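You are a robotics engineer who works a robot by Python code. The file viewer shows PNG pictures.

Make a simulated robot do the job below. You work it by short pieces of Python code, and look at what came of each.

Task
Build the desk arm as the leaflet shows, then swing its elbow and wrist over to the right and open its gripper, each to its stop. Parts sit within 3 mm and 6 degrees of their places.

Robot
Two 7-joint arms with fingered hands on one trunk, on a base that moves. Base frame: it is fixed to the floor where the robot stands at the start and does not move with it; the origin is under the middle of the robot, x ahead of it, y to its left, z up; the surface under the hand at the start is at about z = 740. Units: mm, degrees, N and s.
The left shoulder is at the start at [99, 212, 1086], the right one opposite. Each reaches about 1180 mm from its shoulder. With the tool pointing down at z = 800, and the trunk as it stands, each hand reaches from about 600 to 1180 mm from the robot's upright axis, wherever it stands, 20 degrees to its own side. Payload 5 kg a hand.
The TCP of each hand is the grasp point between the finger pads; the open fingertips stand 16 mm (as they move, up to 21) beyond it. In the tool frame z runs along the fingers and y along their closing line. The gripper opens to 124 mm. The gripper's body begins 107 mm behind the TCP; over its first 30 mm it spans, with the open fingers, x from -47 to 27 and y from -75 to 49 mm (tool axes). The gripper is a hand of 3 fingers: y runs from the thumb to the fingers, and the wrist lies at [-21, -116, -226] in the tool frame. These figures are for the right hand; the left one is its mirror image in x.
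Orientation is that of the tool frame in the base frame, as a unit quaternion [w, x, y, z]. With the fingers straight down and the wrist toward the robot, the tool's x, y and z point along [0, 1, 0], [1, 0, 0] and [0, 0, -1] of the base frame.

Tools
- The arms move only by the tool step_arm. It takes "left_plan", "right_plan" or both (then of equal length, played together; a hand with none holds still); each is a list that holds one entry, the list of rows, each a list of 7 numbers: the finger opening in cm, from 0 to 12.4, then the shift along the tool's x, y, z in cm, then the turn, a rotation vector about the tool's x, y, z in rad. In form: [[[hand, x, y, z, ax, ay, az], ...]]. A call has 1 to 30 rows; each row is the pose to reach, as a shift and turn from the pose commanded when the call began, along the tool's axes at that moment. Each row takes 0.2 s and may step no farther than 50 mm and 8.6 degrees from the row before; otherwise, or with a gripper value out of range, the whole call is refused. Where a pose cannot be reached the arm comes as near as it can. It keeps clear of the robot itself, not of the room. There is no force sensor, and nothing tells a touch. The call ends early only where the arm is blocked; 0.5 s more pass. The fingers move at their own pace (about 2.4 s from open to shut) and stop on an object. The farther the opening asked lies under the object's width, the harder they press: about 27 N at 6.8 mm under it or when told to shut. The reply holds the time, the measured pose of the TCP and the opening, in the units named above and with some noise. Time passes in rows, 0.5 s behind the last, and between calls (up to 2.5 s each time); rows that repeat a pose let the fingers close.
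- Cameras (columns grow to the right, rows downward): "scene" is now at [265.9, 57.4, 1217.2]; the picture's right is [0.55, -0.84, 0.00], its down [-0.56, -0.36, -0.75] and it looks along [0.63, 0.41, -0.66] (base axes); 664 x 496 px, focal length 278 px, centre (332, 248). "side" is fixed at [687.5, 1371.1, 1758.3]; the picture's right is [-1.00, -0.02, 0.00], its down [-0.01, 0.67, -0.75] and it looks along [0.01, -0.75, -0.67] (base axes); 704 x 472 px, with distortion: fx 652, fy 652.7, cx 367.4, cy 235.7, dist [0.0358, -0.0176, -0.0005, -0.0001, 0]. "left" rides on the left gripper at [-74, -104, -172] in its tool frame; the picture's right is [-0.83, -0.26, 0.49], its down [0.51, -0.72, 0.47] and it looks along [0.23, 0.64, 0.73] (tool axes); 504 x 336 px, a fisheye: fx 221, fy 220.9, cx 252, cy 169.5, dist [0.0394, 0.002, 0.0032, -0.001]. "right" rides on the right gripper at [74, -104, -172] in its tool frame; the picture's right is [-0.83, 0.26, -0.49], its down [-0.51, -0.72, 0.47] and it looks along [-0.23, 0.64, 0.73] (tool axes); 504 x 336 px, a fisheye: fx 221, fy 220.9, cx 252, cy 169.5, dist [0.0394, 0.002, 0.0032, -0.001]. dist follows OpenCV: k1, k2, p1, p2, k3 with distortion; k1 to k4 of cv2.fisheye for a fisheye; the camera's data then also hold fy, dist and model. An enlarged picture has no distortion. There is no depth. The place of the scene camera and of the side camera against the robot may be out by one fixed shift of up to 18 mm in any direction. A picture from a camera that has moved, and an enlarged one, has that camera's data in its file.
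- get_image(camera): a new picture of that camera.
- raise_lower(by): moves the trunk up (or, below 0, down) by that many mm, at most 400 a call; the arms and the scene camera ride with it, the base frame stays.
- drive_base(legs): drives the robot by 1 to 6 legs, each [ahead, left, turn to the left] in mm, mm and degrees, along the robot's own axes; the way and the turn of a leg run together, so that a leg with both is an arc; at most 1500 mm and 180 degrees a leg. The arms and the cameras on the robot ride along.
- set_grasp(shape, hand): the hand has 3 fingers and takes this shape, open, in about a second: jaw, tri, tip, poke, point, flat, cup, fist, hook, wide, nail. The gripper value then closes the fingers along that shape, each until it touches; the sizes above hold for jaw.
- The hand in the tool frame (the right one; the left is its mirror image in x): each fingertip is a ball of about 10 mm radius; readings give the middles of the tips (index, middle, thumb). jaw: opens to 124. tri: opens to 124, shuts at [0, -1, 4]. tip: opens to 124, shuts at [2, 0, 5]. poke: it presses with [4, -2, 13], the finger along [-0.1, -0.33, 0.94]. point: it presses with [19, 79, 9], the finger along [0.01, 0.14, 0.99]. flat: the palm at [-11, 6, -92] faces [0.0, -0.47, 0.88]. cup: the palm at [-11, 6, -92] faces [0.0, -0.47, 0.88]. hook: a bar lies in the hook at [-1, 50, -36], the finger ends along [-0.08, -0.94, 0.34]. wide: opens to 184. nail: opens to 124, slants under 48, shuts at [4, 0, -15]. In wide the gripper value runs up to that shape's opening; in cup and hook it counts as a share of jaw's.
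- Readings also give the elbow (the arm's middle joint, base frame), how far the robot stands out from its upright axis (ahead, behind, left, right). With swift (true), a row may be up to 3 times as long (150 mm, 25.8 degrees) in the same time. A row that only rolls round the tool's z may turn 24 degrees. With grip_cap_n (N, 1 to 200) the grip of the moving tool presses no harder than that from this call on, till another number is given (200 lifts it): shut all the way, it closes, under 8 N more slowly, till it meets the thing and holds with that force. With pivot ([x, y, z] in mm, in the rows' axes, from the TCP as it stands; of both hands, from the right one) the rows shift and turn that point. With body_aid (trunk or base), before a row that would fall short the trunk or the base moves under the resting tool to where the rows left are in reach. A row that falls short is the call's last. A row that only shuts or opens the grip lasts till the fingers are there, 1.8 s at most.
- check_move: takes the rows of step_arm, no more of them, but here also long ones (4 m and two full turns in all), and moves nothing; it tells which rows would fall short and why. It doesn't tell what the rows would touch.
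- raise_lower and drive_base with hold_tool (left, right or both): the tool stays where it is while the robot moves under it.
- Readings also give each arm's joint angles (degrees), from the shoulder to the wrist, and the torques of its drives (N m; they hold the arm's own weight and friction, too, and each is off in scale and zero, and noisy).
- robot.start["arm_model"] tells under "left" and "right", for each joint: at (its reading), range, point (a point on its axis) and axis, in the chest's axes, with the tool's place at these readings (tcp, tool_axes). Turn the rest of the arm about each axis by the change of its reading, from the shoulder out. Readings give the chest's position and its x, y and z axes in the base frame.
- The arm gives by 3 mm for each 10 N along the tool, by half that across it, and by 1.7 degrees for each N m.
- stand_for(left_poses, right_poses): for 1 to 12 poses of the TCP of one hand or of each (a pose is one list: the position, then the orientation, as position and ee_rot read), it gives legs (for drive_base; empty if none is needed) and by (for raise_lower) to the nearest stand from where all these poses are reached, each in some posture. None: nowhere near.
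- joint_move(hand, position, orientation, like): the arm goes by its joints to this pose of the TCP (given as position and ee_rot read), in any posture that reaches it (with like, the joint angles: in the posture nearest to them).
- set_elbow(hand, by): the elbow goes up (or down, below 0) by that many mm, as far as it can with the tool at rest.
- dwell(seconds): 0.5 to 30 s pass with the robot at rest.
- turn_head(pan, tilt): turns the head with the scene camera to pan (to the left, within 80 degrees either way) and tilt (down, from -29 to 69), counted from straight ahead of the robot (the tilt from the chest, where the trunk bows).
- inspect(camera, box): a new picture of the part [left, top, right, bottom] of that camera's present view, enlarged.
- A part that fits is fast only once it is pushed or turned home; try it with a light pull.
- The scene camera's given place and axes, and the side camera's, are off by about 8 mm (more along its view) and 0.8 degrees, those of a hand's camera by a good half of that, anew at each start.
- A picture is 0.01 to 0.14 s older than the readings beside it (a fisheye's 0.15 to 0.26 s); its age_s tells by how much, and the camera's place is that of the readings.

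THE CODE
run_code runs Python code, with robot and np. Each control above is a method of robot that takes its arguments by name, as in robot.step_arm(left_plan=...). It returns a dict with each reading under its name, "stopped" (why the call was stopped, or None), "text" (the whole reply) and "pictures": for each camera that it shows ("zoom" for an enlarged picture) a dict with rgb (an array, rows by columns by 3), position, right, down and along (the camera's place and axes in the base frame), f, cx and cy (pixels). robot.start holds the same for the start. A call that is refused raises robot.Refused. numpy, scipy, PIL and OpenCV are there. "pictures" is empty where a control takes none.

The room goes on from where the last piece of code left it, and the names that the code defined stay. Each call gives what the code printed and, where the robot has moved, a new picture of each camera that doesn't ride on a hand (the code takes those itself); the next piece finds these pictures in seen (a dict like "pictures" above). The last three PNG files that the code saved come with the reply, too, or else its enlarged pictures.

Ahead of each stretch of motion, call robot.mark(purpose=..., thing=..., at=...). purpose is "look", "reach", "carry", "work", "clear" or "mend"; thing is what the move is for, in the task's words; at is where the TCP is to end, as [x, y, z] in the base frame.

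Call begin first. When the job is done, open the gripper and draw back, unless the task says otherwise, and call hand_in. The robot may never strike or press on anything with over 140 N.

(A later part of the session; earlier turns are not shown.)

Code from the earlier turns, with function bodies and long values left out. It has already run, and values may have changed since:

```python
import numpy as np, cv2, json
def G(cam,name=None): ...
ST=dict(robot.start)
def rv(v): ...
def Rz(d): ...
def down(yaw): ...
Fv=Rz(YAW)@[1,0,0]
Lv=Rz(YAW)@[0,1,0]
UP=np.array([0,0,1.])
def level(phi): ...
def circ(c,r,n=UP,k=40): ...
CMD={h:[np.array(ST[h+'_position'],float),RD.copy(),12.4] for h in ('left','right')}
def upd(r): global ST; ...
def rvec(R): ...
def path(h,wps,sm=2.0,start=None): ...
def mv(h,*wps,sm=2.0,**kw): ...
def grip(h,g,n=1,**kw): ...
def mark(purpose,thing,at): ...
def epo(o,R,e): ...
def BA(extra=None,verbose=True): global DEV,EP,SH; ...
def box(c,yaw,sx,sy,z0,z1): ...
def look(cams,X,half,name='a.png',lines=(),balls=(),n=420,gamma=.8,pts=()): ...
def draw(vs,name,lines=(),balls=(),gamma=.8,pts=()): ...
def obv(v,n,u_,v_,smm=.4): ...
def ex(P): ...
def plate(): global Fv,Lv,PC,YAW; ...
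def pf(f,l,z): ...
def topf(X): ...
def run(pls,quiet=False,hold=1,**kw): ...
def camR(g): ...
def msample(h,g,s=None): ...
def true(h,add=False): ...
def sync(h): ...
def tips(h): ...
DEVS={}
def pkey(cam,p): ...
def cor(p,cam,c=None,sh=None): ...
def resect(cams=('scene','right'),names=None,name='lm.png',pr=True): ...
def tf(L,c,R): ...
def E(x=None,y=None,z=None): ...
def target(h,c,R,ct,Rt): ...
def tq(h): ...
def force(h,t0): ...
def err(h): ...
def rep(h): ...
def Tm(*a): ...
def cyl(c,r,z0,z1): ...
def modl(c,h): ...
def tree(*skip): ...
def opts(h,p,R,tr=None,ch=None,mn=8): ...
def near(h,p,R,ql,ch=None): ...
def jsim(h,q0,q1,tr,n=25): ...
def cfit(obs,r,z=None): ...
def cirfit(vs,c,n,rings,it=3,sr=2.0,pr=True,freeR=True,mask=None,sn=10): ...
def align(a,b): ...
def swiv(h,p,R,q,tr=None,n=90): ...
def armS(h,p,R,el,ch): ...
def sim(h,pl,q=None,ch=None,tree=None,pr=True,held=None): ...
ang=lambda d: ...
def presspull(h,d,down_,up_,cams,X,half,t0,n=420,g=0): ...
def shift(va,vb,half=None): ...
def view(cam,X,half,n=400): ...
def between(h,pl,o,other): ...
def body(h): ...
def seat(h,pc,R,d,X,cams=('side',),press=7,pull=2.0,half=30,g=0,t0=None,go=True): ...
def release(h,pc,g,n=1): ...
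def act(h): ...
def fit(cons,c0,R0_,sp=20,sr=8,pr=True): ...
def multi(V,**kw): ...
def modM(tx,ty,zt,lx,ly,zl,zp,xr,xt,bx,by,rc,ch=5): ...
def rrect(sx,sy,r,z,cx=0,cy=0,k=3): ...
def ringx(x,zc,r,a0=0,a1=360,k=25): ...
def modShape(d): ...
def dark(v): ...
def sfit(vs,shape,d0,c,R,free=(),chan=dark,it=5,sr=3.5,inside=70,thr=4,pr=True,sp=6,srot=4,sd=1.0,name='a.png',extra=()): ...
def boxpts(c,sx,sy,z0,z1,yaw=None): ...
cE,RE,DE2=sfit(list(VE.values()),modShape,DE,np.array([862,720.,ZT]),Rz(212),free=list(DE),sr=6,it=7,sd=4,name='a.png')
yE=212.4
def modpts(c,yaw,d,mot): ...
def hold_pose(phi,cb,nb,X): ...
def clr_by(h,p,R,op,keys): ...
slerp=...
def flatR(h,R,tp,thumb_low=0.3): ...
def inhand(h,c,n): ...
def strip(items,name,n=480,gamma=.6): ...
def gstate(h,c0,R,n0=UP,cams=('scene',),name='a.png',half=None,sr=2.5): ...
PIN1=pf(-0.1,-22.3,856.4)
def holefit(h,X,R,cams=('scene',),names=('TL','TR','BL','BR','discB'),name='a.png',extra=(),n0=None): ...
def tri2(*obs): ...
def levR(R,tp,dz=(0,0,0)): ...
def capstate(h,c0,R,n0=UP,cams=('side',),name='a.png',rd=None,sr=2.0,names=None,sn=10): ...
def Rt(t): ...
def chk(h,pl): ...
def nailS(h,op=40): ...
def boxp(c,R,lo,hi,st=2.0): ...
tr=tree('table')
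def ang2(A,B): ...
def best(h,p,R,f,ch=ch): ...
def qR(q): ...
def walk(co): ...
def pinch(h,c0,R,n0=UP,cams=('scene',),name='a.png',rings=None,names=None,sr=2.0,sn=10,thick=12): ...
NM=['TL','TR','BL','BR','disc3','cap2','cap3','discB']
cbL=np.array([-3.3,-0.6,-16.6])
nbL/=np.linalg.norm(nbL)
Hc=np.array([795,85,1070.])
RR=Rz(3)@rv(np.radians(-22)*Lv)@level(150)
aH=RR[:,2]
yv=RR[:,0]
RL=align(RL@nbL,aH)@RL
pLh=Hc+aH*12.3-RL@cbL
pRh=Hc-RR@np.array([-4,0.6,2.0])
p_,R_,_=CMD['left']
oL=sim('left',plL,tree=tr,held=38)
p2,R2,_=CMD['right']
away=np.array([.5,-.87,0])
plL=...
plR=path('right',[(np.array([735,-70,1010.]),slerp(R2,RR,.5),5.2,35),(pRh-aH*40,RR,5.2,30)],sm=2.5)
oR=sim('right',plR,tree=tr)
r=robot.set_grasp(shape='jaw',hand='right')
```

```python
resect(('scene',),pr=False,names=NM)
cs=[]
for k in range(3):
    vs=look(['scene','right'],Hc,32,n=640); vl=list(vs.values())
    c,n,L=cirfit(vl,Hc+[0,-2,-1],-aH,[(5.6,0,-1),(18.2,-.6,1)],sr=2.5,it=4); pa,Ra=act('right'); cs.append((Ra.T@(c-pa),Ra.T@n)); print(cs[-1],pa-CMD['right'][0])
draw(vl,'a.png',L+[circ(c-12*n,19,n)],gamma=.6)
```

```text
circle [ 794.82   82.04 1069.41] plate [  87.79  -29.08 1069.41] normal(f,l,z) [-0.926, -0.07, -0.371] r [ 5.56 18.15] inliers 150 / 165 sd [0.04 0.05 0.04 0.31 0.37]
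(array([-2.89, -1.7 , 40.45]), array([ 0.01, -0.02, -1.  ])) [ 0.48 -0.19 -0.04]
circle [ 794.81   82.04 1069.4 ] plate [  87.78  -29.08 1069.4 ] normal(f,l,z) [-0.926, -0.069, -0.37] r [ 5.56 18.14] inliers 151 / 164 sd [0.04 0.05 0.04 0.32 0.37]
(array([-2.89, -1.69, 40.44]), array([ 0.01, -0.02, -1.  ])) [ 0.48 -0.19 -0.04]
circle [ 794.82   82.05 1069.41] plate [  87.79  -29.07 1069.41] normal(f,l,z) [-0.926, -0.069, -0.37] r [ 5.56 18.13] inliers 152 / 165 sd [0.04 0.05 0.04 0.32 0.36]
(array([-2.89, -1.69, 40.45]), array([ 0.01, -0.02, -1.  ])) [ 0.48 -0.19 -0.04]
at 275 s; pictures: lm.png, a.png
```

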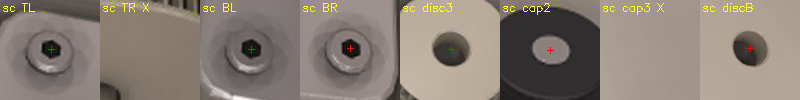

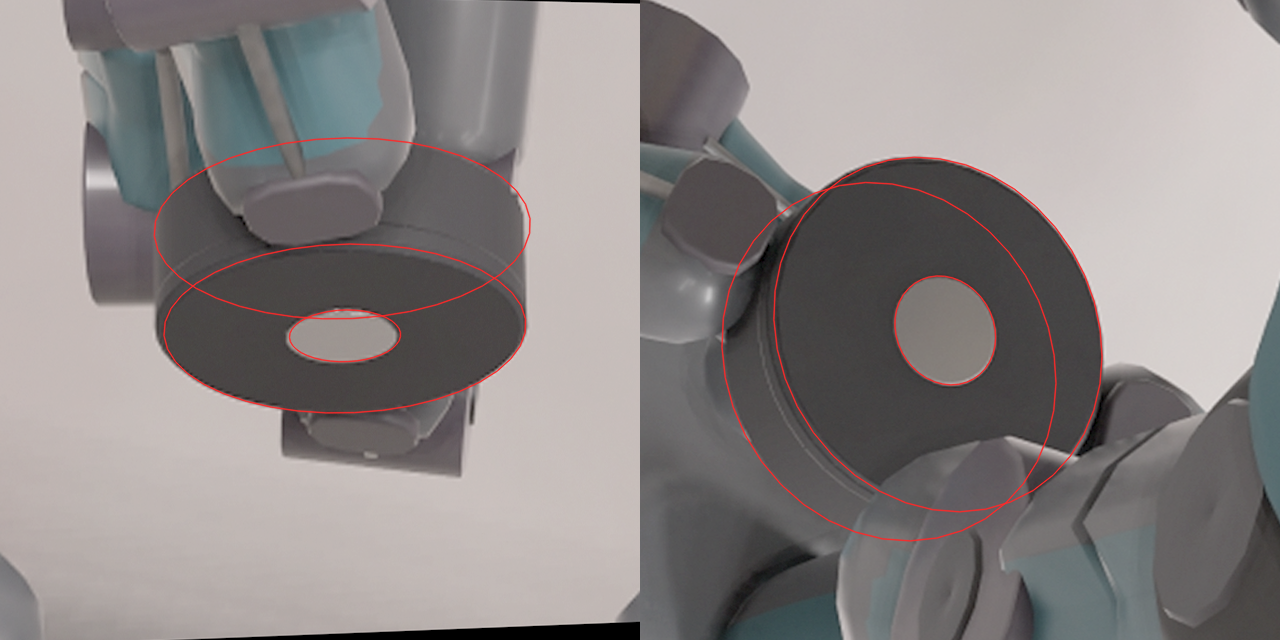

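```python
p2,R2,_=CMD['right']; off=pa-p2
Rr2=align(R2@np.array([0,.026,-1.]),n)@R2
print('depths',(np.array([[9,22,4.8],[-15,22,5.6],[0,-27,3.4]])-[-3.5,0,1.4])@np.array([0,-.026,1.]))
pr2=c-Rr2@np.array([-3.5,0.0,1.4])-off
pl=path('right',[(pr2+n*18,Rr2,4.8,12),(pr2,Rr2,4.8,7)],sm=1.5); chk('right',pl)
mark('reach','large cap',pr2)
run({'right':pl},hold=0,quiet=True)
grip('right',0,n=2,hold=1,grip_cap_n=12)
c,n,cb,nb=pinch('right',c,19,n0=n,rings=[(5.56,0,-1),(18.15,-.6,1)],names=NM)
```

```text
depths [2.83 3.63 2.7 ]
every row is in reach
right fingertips at the last pose, as now bent (base frame): [[799.0, 110.0, 1044.0], [788.0, 119.0, 1063.0], [802.0, 50.0, 1085.0]]
right t 278.2 cmd [ 794.72   80.46 1066.15] err(f,l,z) [ 0.34 -0.56  1.02] rot [ 0.  -0.2  0.3] w 29.7 
  q [ 59.  49. -59. 123.  -6. -14. -66.] el [ 377. -463. 1029.] tips [[8.4, 23.2, 4.4], [-15.8, 24.6, 5.4], [1.0, -24.4, 3.1]]
circle [ 793.76   82.46 1070.44] plate [  86.86  -28.41 1070.44] normal(f,l,z) [-0.932, -0.09, -0.35] r [ 5.55 18.11] inliers 137 / 143 sd [0.04 0.04 0.03 0.37 0.35]
hand err [0.02 0.21 0.39] tips (radial,height) [(26.6, -3.4), (27.4, -4.1), (24.7, -2.1)] in hand [-4.25 -0.2   1.11] [-0.013, 0.002, -1.0]
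at 278 s; pictures: scene, side, lm.png, a.png
```

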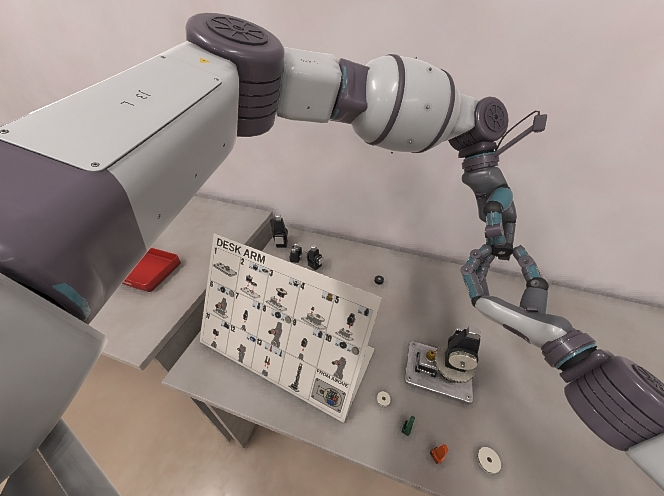

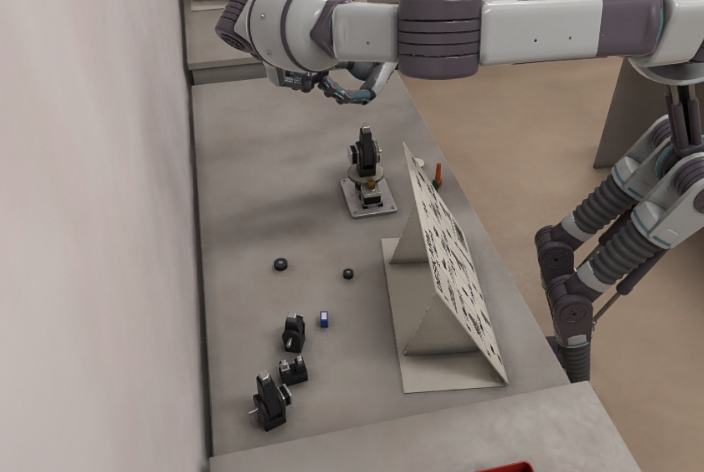

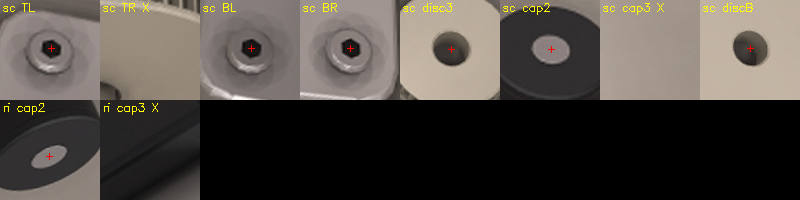

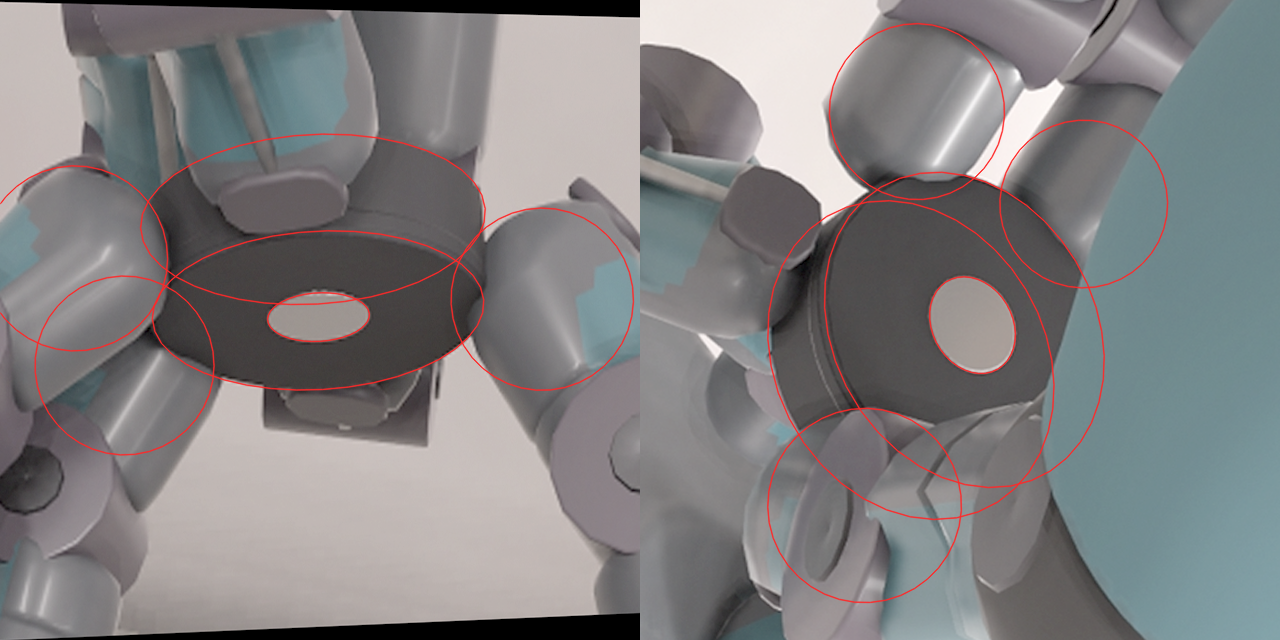

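```python
p_,R_,_=CMD['left']
mark('clear','large cap',p_+aH*55)
pl=[(p_,R_,4.6),(p_,R_,4.6)]+path('left',[(p_+aH*55,R_,4.6,18)],sm=1.5,start=[p_,R_,4.6])
run({'left':pl},hold=0,quiet=True)
r=robot.set_grasp(shape='jaw',hand='left'); upd(r); CMD['left'][2]=12.4
print(ST['right_gripper_width'],ST['right_fingertips'])
c,n,cb,nb=pinch('right',c,19,n0=n,rings=[(5.56,0,-1),(18.15,-.6,1)],names=NM)
p2,R2,_=CMD['right']; pe,Re=hold_pose(156,cb,nb,PIN1-Fv*(38.7+12.3+6))
plR=path('right',[(np.array([690,55,1000.]),slerp(R2,Re,.6),0,30),(pe-Fv*14+UP*45,Re,0,28),(pe,Re,0,12)],sm=2.5)
oR=sim('right',plR,tree=tr,held=38); print([int(x[4]) for x in oR]); print([int(x[3]) for x in oR])
p_,R_,_=CMD['left']; RgE=down(yE-180); pgE=np.array([cE[0],cE[1],844.5])-RgE@np.array([3.6,0,0]); print(ang2(R_,RgE))
plL=path('left',[(np.array([835,330,1085.]),slerp(R_,RgE,.45),4.4,42),(np.array([835,620,1000.]),slerp(R_,RgE,.92),4.4,42),(pgE+[0,0,62],RgE,4.4,30)],sm=2.5)
oL=sim('left',plL,tree=tr); print([int(x[4]) for x in oL]); print([int(x[5]) for x in oL]); print([int(x[3]) for x in oL]); chk('left',plL)
```

```text
29.5 [[8.1, 22.0, 5.0], [-15.8, 24.6, 5.4], [-0.6, -25.7, 3.1]]
circle [ 793.75   82.17 1070.91] plate [  86.78  -28.69 1070.91] normal(f,l,z) [-0.923, -0.075, -0.377] r [ 5.54 18.4 ] inliers 140 / 155 sd [0.05 0.05 0.04 0.33 0.39]
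hand err [0.05 0.27 0.59] tips (radial,height) [(25.9, -3.2), (27.8, -3.7), (25.3, -2.7)] in hand [-4.36 -0.63  1.06] [0.005, 0.029, -1.0]
right 15 rows; end q [ 35.  52. -57. 128. -12. -17. -59.] elbow [ 244. -483.  980.] maxerr 0.3 margin 9 hand 4 arm 137 dq 3
[52, 49, 43, 37, 35, 26, 17, 23, 19, 14, 12, 8, 6, 5, 4]
[19, 17, 14, 12, 9, 8, 8, 9, 9, 10, 12, 13, 15, 16, 16]
78.51582965072981
left 20 rows; end q [ 127.   70. -128.   87.   59.  -45.   69.] elbow [ 353.  739. 1310.] maxerr 0.2 margin 15 hand 31 arm 59 dq 7
[56, 64, 76, 90, 99, 99, 99, 98, 97, 97, 97, 97, 91, 84, 75, 66, 56, 39, 32, 30]
[59, 66, 78, 92, 108, 123, 137, 149, 159, 169, 178, 187, 195, 195, 177, 159, 143, 128, 119, 115]
[23, 25, 29, 31, 28, 25, 23, 20, 18, 16, 15, 15, 15, 15, 16, 17, 17, 18, 18, 19]
every row is in reach
left fingertips at the last pose, as now bent (base frame): [[923.0, 747.0, 902.0], [914.0, 770.0, 902.0], [802.0, 680.0, 905.0]]
at 282 s; pictures: scene, side, lm.png, a.png
```

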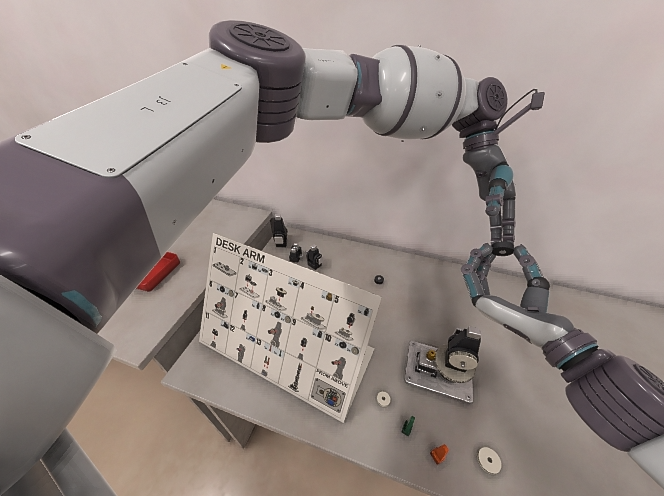

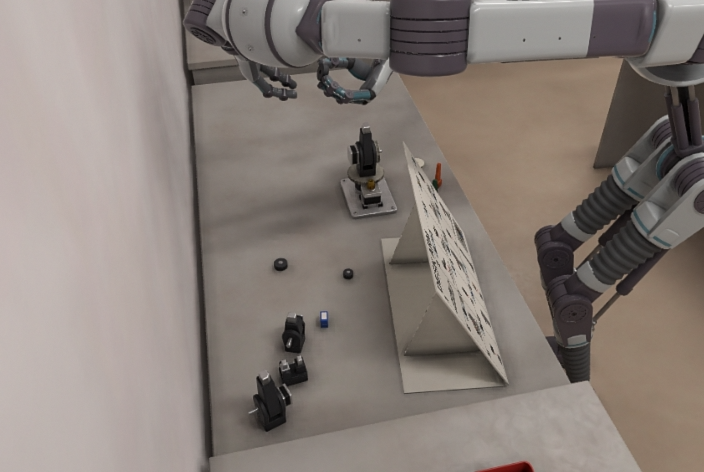

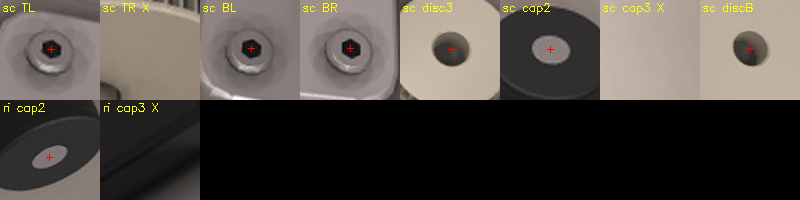

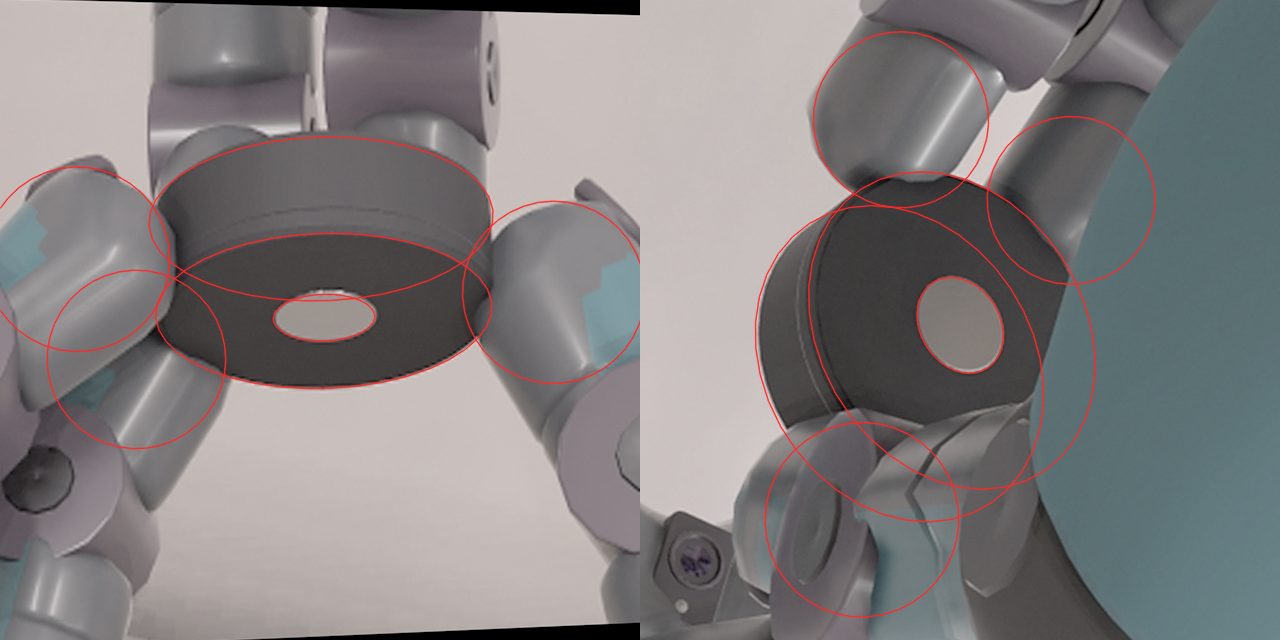

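```python
mark('carry','large cap',pe+Fv*12)
run({'right':plR,'left':plL})
p2,R2,_=CMD['right']
NR=['TR','BL','BR','discB','TL']
c,n,cb,nb=pinch('right',p2+R2@cb,19,n0=-Fv,rings=[(5.56,0,-1),(18.3,-.6,1)],names=NR,sr=3,cams=('scene','side')); print(topf(c)-topf(PIN1))
```

```text
right t 286.5 cmd [651.81  52.21 852.18] err(f,l,z) [ 0.09 -0.89 -0.27] rot [-0.3 -0.1  0.4] w 28.1 
  q [ 36.  53. -58. 128. -11. -17. -59.] el [ 248. -485.  984.] tips [[8.1, 22.0, 5.0], [-15.6, 23.8, 5.1], [0.1, -25.7, 4.0]]
left t 286.5 cmd [862.83 718.09 906.5 ] err(f,l,z) [ 0.74 -0.33  0.39] rot [-0.1  0.1 -0.1] w 44.9 
  q [ 123.   71. -122.   87.   58.  -47.   67.] el [ 348.  741. 1296.] tips [[-9.6, 31.9, 5.0], [16.1, 32.2, 4.8], [0.2, -32.9, 3.6]]
circle [651.91  53.34 856.11] plate [-57.83 -22.45 856.11] normal(f,l,z) [-0.999, -0.027, 0.019] r [ 5.54 18.15] inliers 164 / 168 sd [0.03 0.04 0.04 0.23 0.3 ]
hand err [-1.12 -0.43 -0.31] tips (radial,height) [(25.9, -3.5), (27.0, -3.5), (25.4, -2.6)] in hand [-4.37 -0.69  1.53] [-0.005, 0.003, -1.0]
[-57.73  -0.15  -0.29]
at 287 s; pictures: scene, side, lm.png, a.png
```

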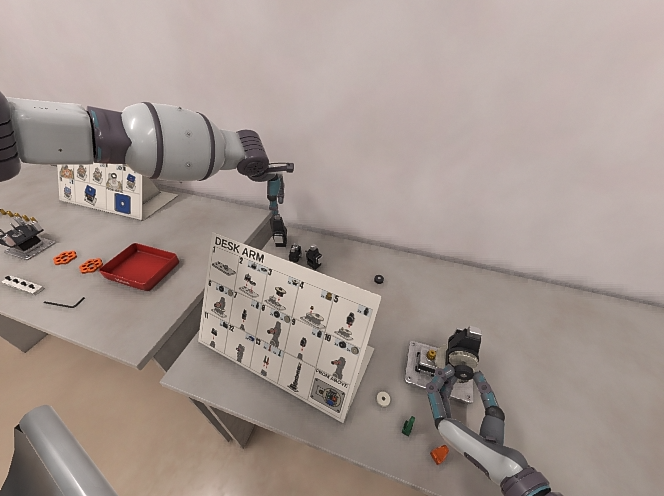

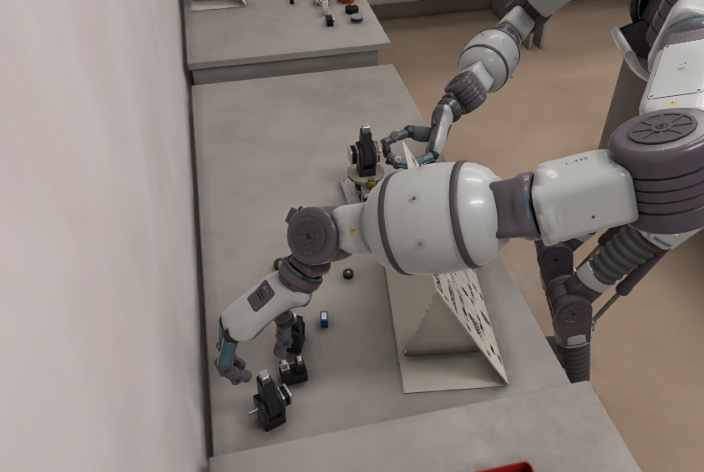

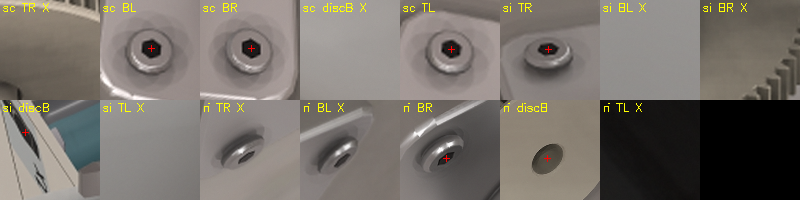

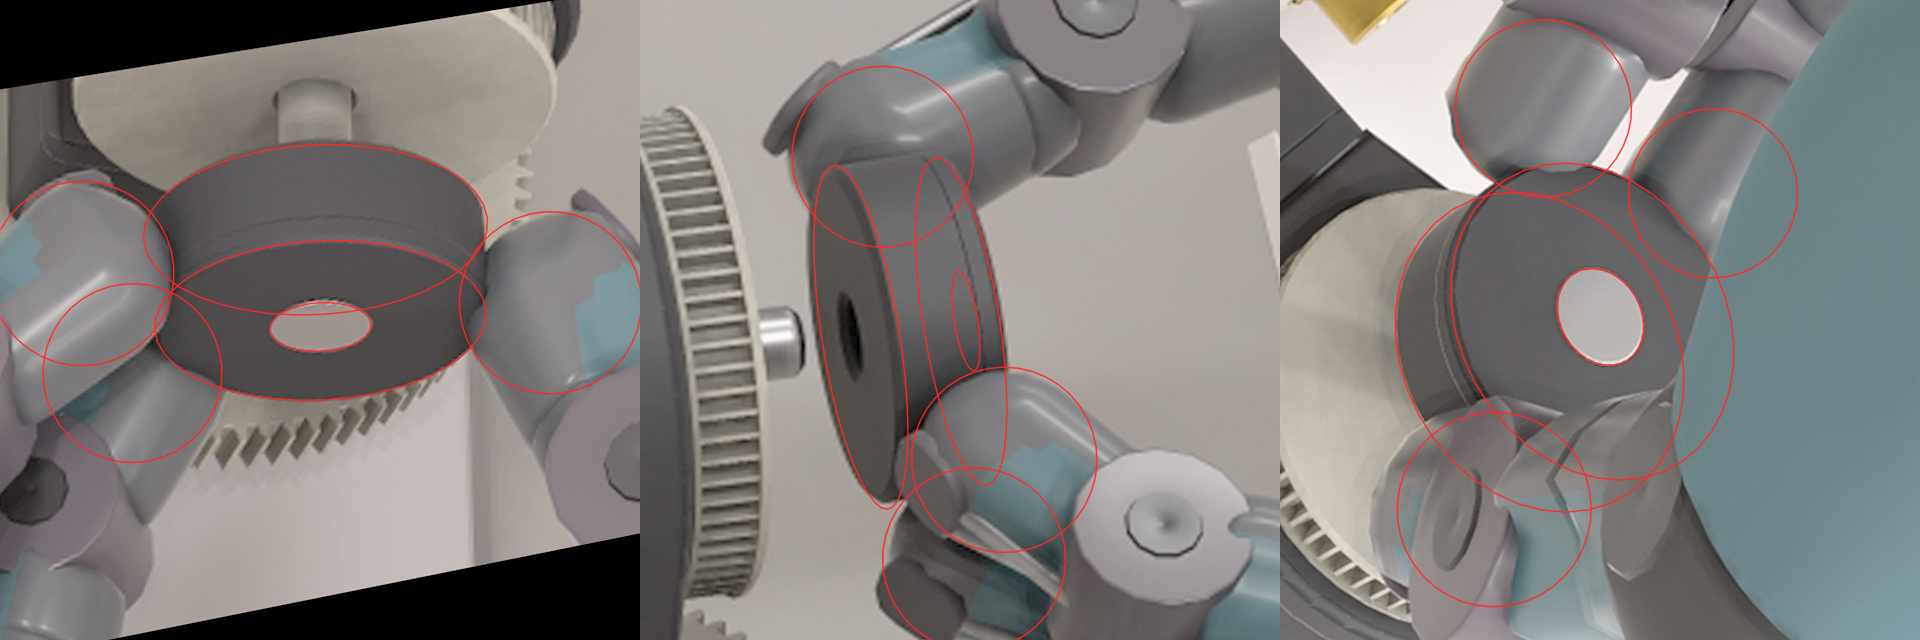

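```python
DEVS.pop(pkey('side',G('side')),None); resect(('side',),names=['TR','cap3','cap2'])
X=PIN1-Fv*42
vs=look(['side','scene'],X,22,n=800,gamma=.6,lines=[circ(PIN1-Fv*38.7,3.2,Fv),circ(PIN1-Fv*37.8,4,Fv),circ(PIN1-Fv*29,4.75,Fv),circ(c-12.3*n,4.5,n),circ(c-12.3*n,18.2,n),np.array([PIN1-Fv*25,PIN1-Fv*60])])
```

```text
side dev [ 0.01  0.03 -0.04  0.01  0.    0.  ] {'TR': 0.1, 'cap3': 0.1}
at 287 s; pictures: lm.png, a.png
```

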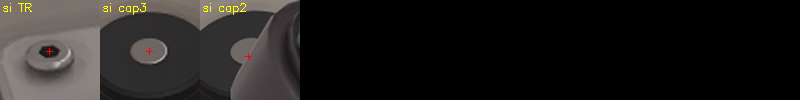

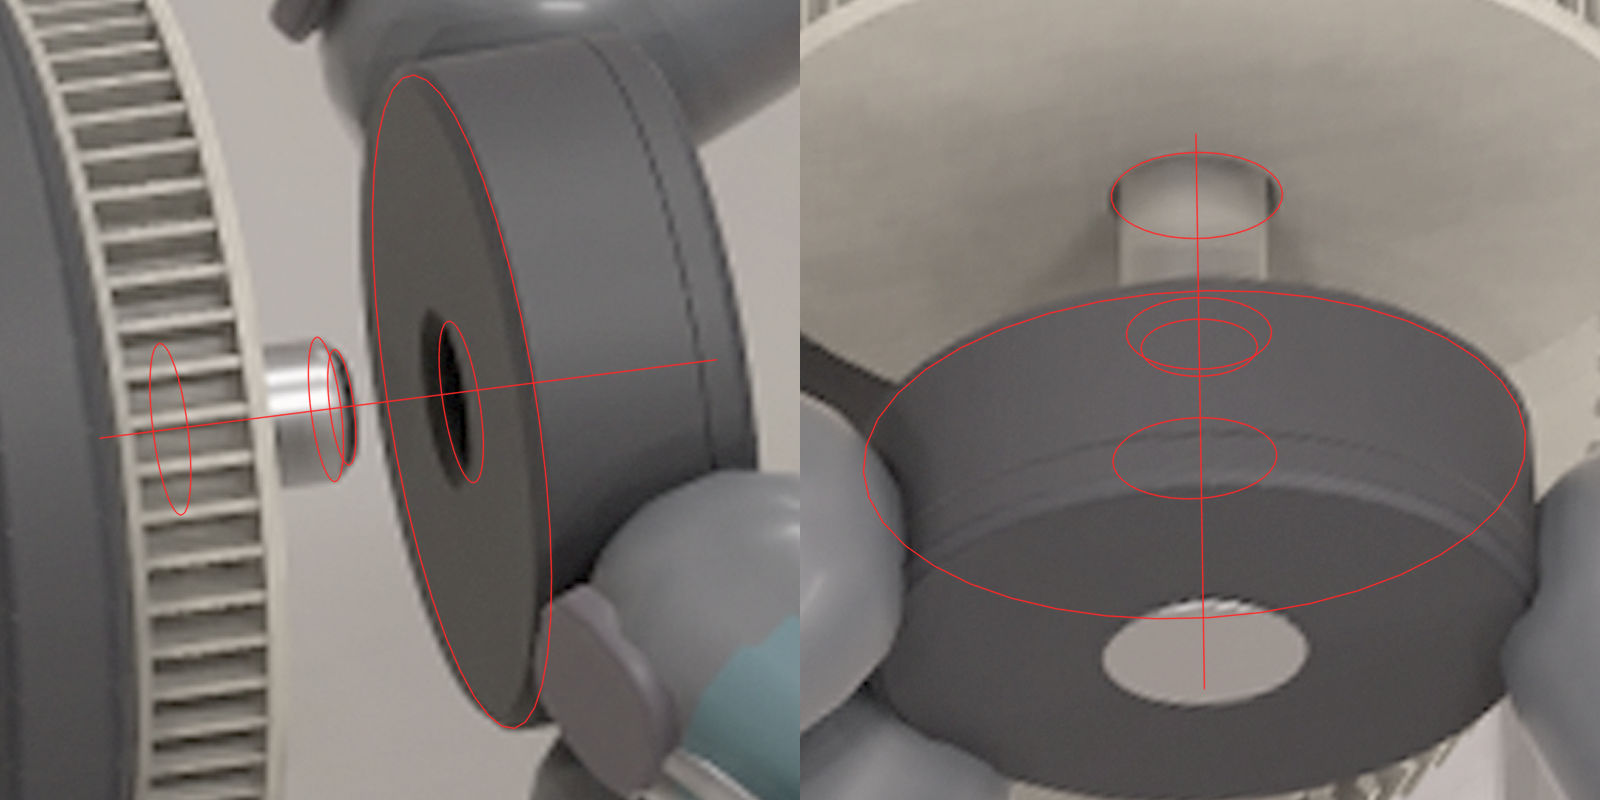

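```python
p2,R2,_=CMD['right']; Dm=align(n,-Fv); Dm=rv(rvec(Dm)*.7); ch_=c-12.8*n
pc=ch_+Dm@(p2-ch_)+UP*.25; Rc=Dm@R2; t0=tq('right')
mv('right',(pc+Fv*4,Rc,0,4),(pc+Fv*13.5,Rc,0,2.8),sm=1)
print(force('right',t0))
c,n,cb,nb=pinch('right',c+Fv*13.5,19,n0=-Fv,rings=[(5.56,0,-1),(18.3,-.6,1)],names=['TR','BL','BR','TL'],sr=2.5,cams=('scene','side'),thick=12.8); print(topf(c)-topf(PIN1))
```

```text
right t 288.1 cmd [664.87  55.71 852.26] err(f,l,z) [-0.51 -0.11  0.47] rot [-0.   0.2  0.1] w 28.4 
  q [ 36.  51. -57. 127. -12. -18. -59.] el [ 252. -476.  971.] tips [[8.1, 22.0, 5.0], [-15.6, 23.8, 5.1], [0.1, -25.7, 4.0]]
[-1.54 -0.78  0.41]
circle [665.56  56.88 855.47] plate [-43.72 -22.3  855.47] normal(f,l,z) [-1.0, -0.004, -0.01] r [ 5.52 18.32] inliers 159 / 177 sd [0.03 0.04 0.04 0.21 0.32]
hand err [-0.34 -0.15 -0.95] tips (radial,height) [(25.9, -3.3), (27.1, -3.7), (25.3, -2.9)] in hand [-4.23 -0.77  1.29] [0.015, 0.01, -1.0]
[-43.62  -0.    -0.93]
at 288 s; pictures: scene, side, lm.png, a.png
```

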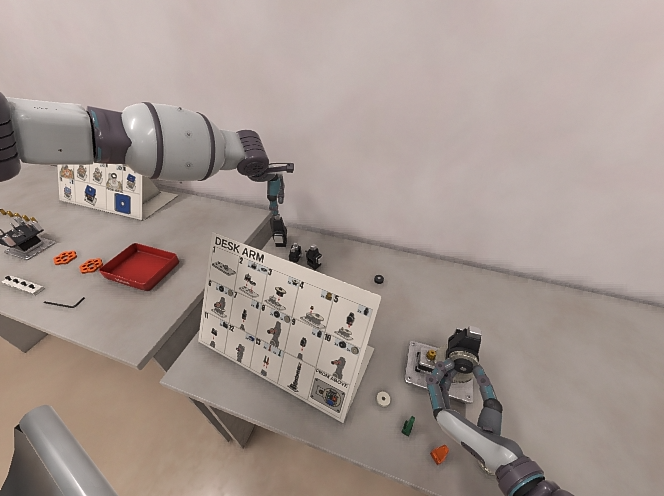

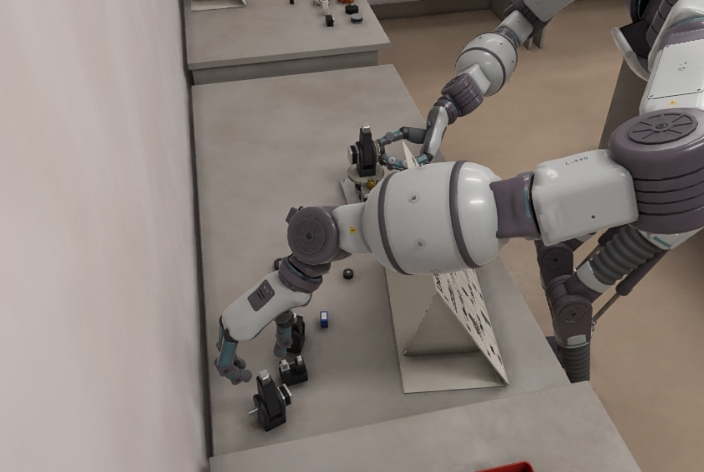

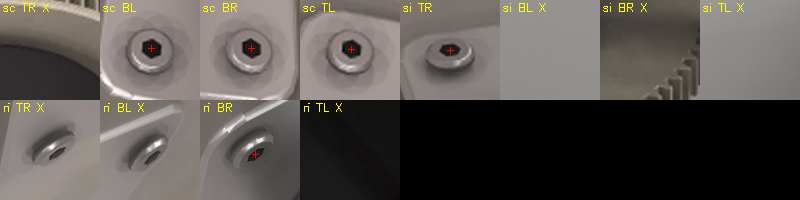

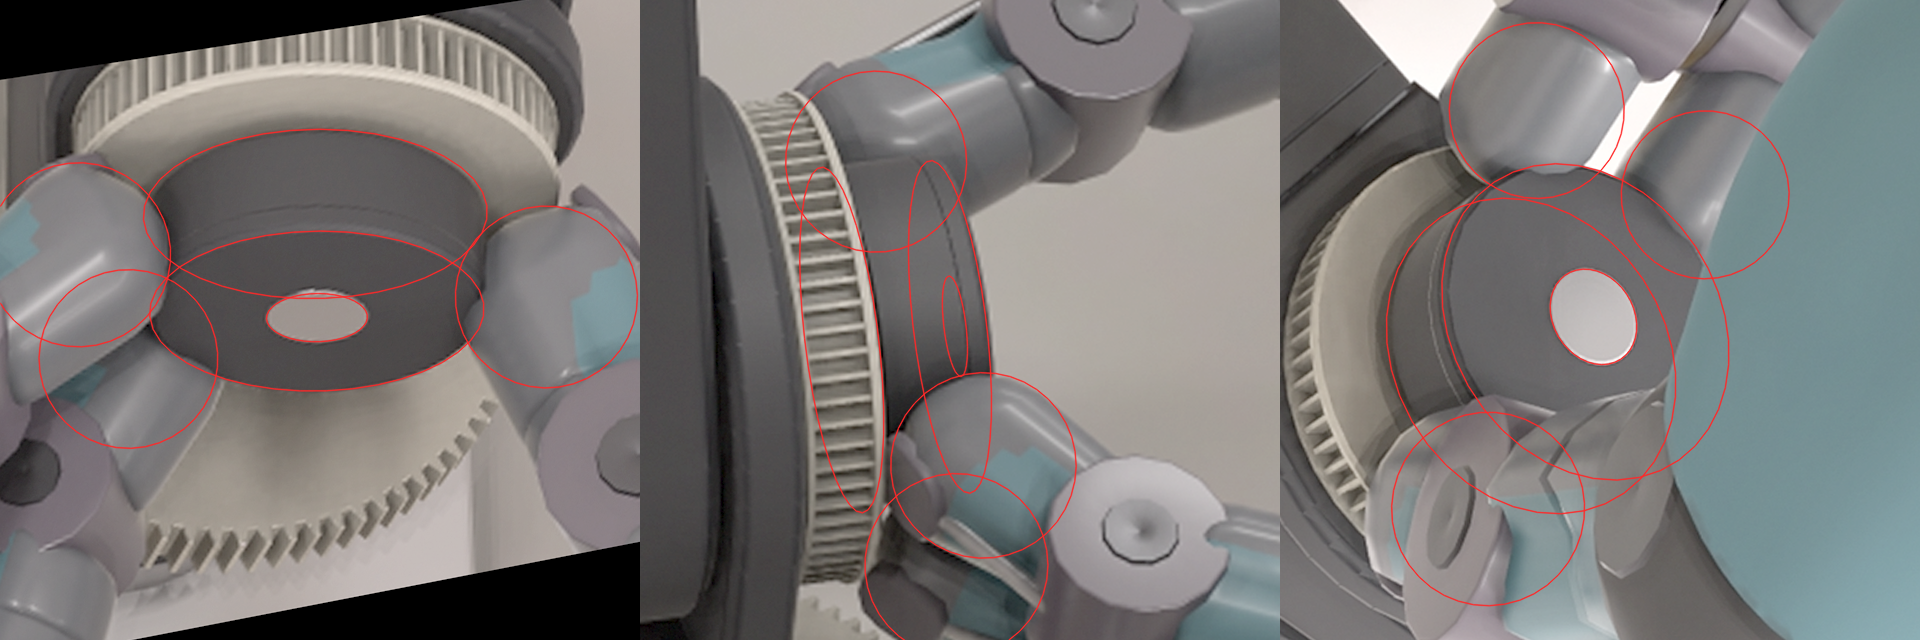

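```python
pcon=pc+Fv*15.0+UP*.4
mark('work','large cap',pcon)
mv('right',(pcon+Fv*7,Rc,0,3),sm=1)
print(force('right',t0))
c,n,cb,nb=pinch('right',c+Fv*1.5,19,n0=-Fv,rings=[(5.56,0,-1),(18.3,-.6,1)],names=['TR','BL','BR','TL'],sr=2.5,cams=('scene','side'),thick=12.8); print(topf(c)-topf(PIN1))
vP=[view(c_,PIN1-Fv*40,24,700) for c_ in ('scene','side')]
```

```text
right t 289.3 cmd [673.12  57.77 852.66] err(f,l,z) [-7.19  0.21 -0.85] rot [0.1 0.6 0.5] w 29.5 
  q [ 38.  51. -58. 126. -10. -18. -59.] el [ 257. -477.  976.] tips [[9.6, 20.4, 4.2], [-14.4, 23.7, 4.2], [0.9, -25.2, 3.1]]
[14.36  0.98  2.02]
circle [666.59  57.2  856.22] plate [-42.65 -22.24 856.22] normal(f,l,z) [-1.0, 0.0, 0.002] r [ 5.55 18.01] inliers 160 / 165 sd [0.03 0.04 0.04 0.26 0.31]
hand err [-7.26 -1.61 -1.  ] tips (radial,height) [(25.8, -2.9), (26.7, -2.9), (24.7, -2.6)] in hand [-4.52 -1.11  0.91] [0.005, 0.017, -1.0]
[-42.55   0.06  -0.18]
at 289 s; pictures: scene, side, lm.png, a.png
```

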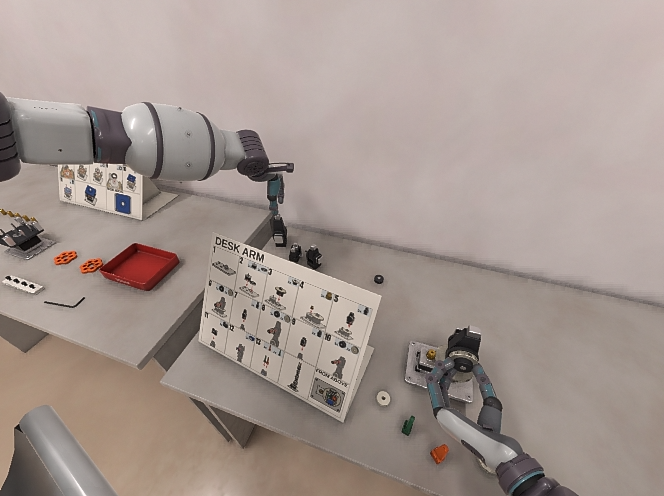

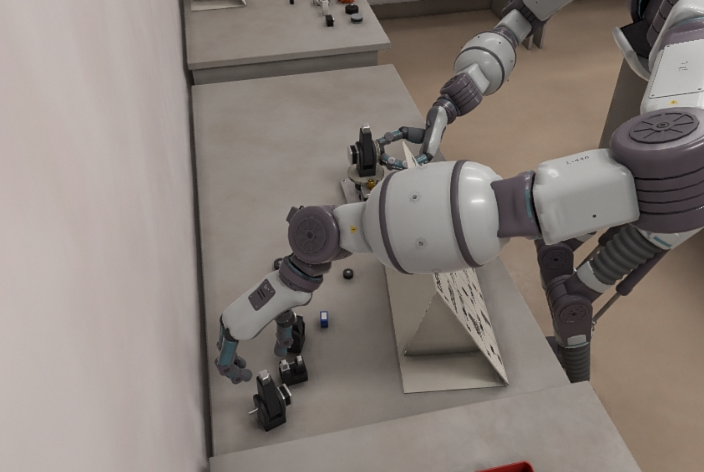

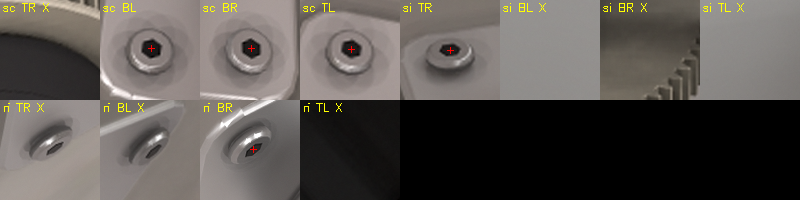

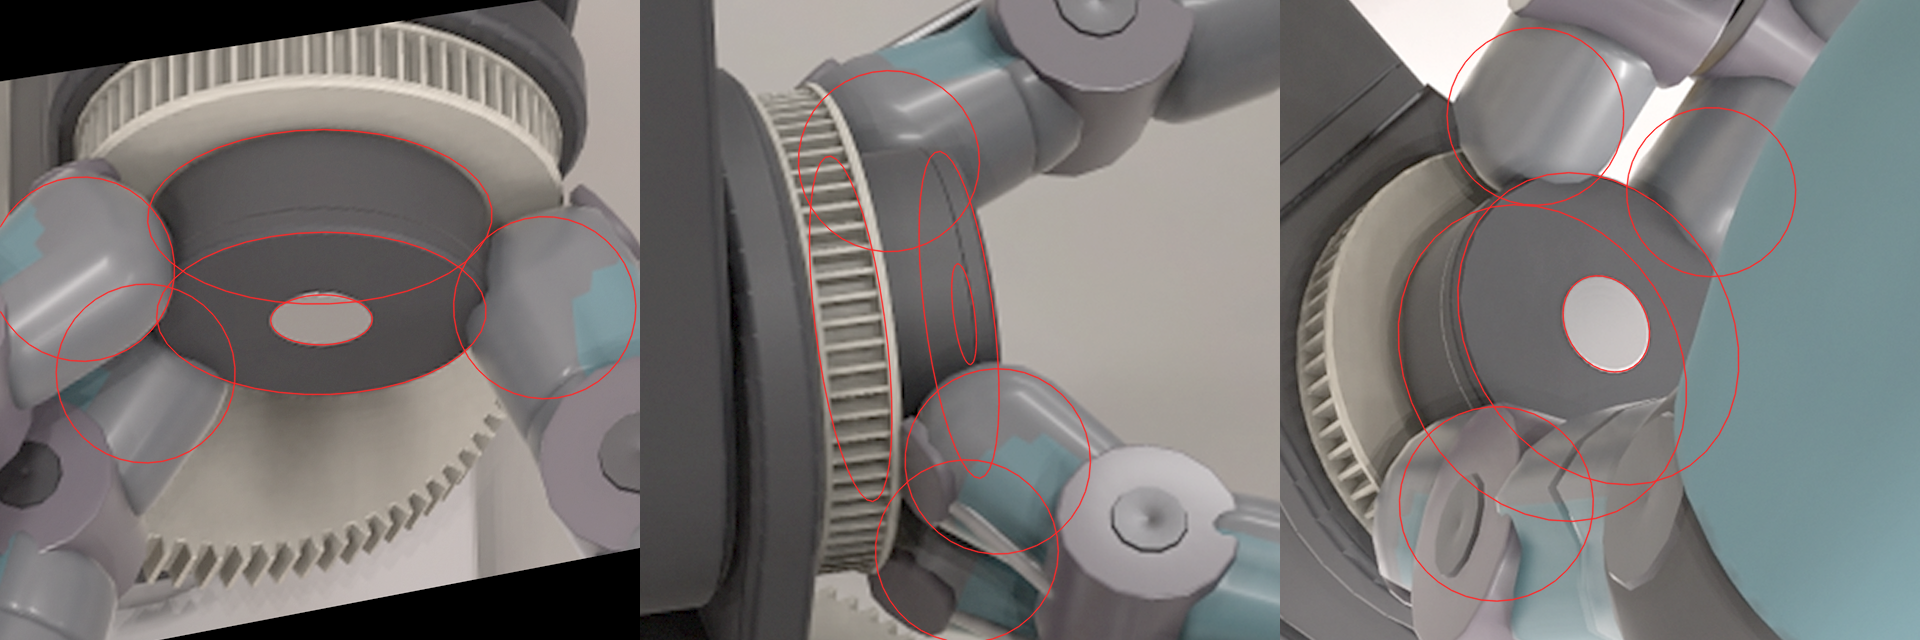

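```python
mv('right',(pcon-Fv*2.6,Rc,0,3.5),sm=1)
print(force('right',t0))
vQ=[view(c_,PIN1-Fv*40,24,700) for c_ in ('scene','side')]
c,n,cb,nb=pinch('right',c,19,n0=-Fv,rings=[(5.56,0,-1),(18.3,-.6,1)],names=['TR','BL','BR','TL'],sr=2.5,cams=('scene','side'),thick=12.8); print(topf(c)-topf(PIN1))
draw([vP[1],vQ[1]],'b.png',gamma=.6)
```

```text
right t 290.8 cmd [663.81  55.45 852.66] err(f,l,z) [ 1.48  0.02 -1.3 ] rot [-0.2  0.4  0.2] w 27.9 
  q [ 36.  51. -57. 127. -12. -18. -59.] el [ 252. -472.  973.] tips [[8.2, 21.7, 6.2], [-15.6, 23.5, 4.7], [1.4, -25.4, 4.1]]
[-5.04 -0.33  3.3 ]
circle [666.41  57.2  856.01] plate [-42.83 -22.19 856.01] normal(f,l,z) [-1.0, -0.007, -0.018] r [ 5.54 18.62] inliers 164 / 173 sd [0.03 0.04 0.04 0.19 0.37]
hand err [ 0.9  -0.18 -0.65] tips (radial,height) [(25.4, -3.5), (26.4, -2.6), (25.7, -2.2)] in hand [-4.26 -0.32  2.08] [0.026, 0.011, -1.0]
[-42.73   0.11  -0.39]
at 291 s; pictures: scene, side, lm.png, a.png, b.png
```

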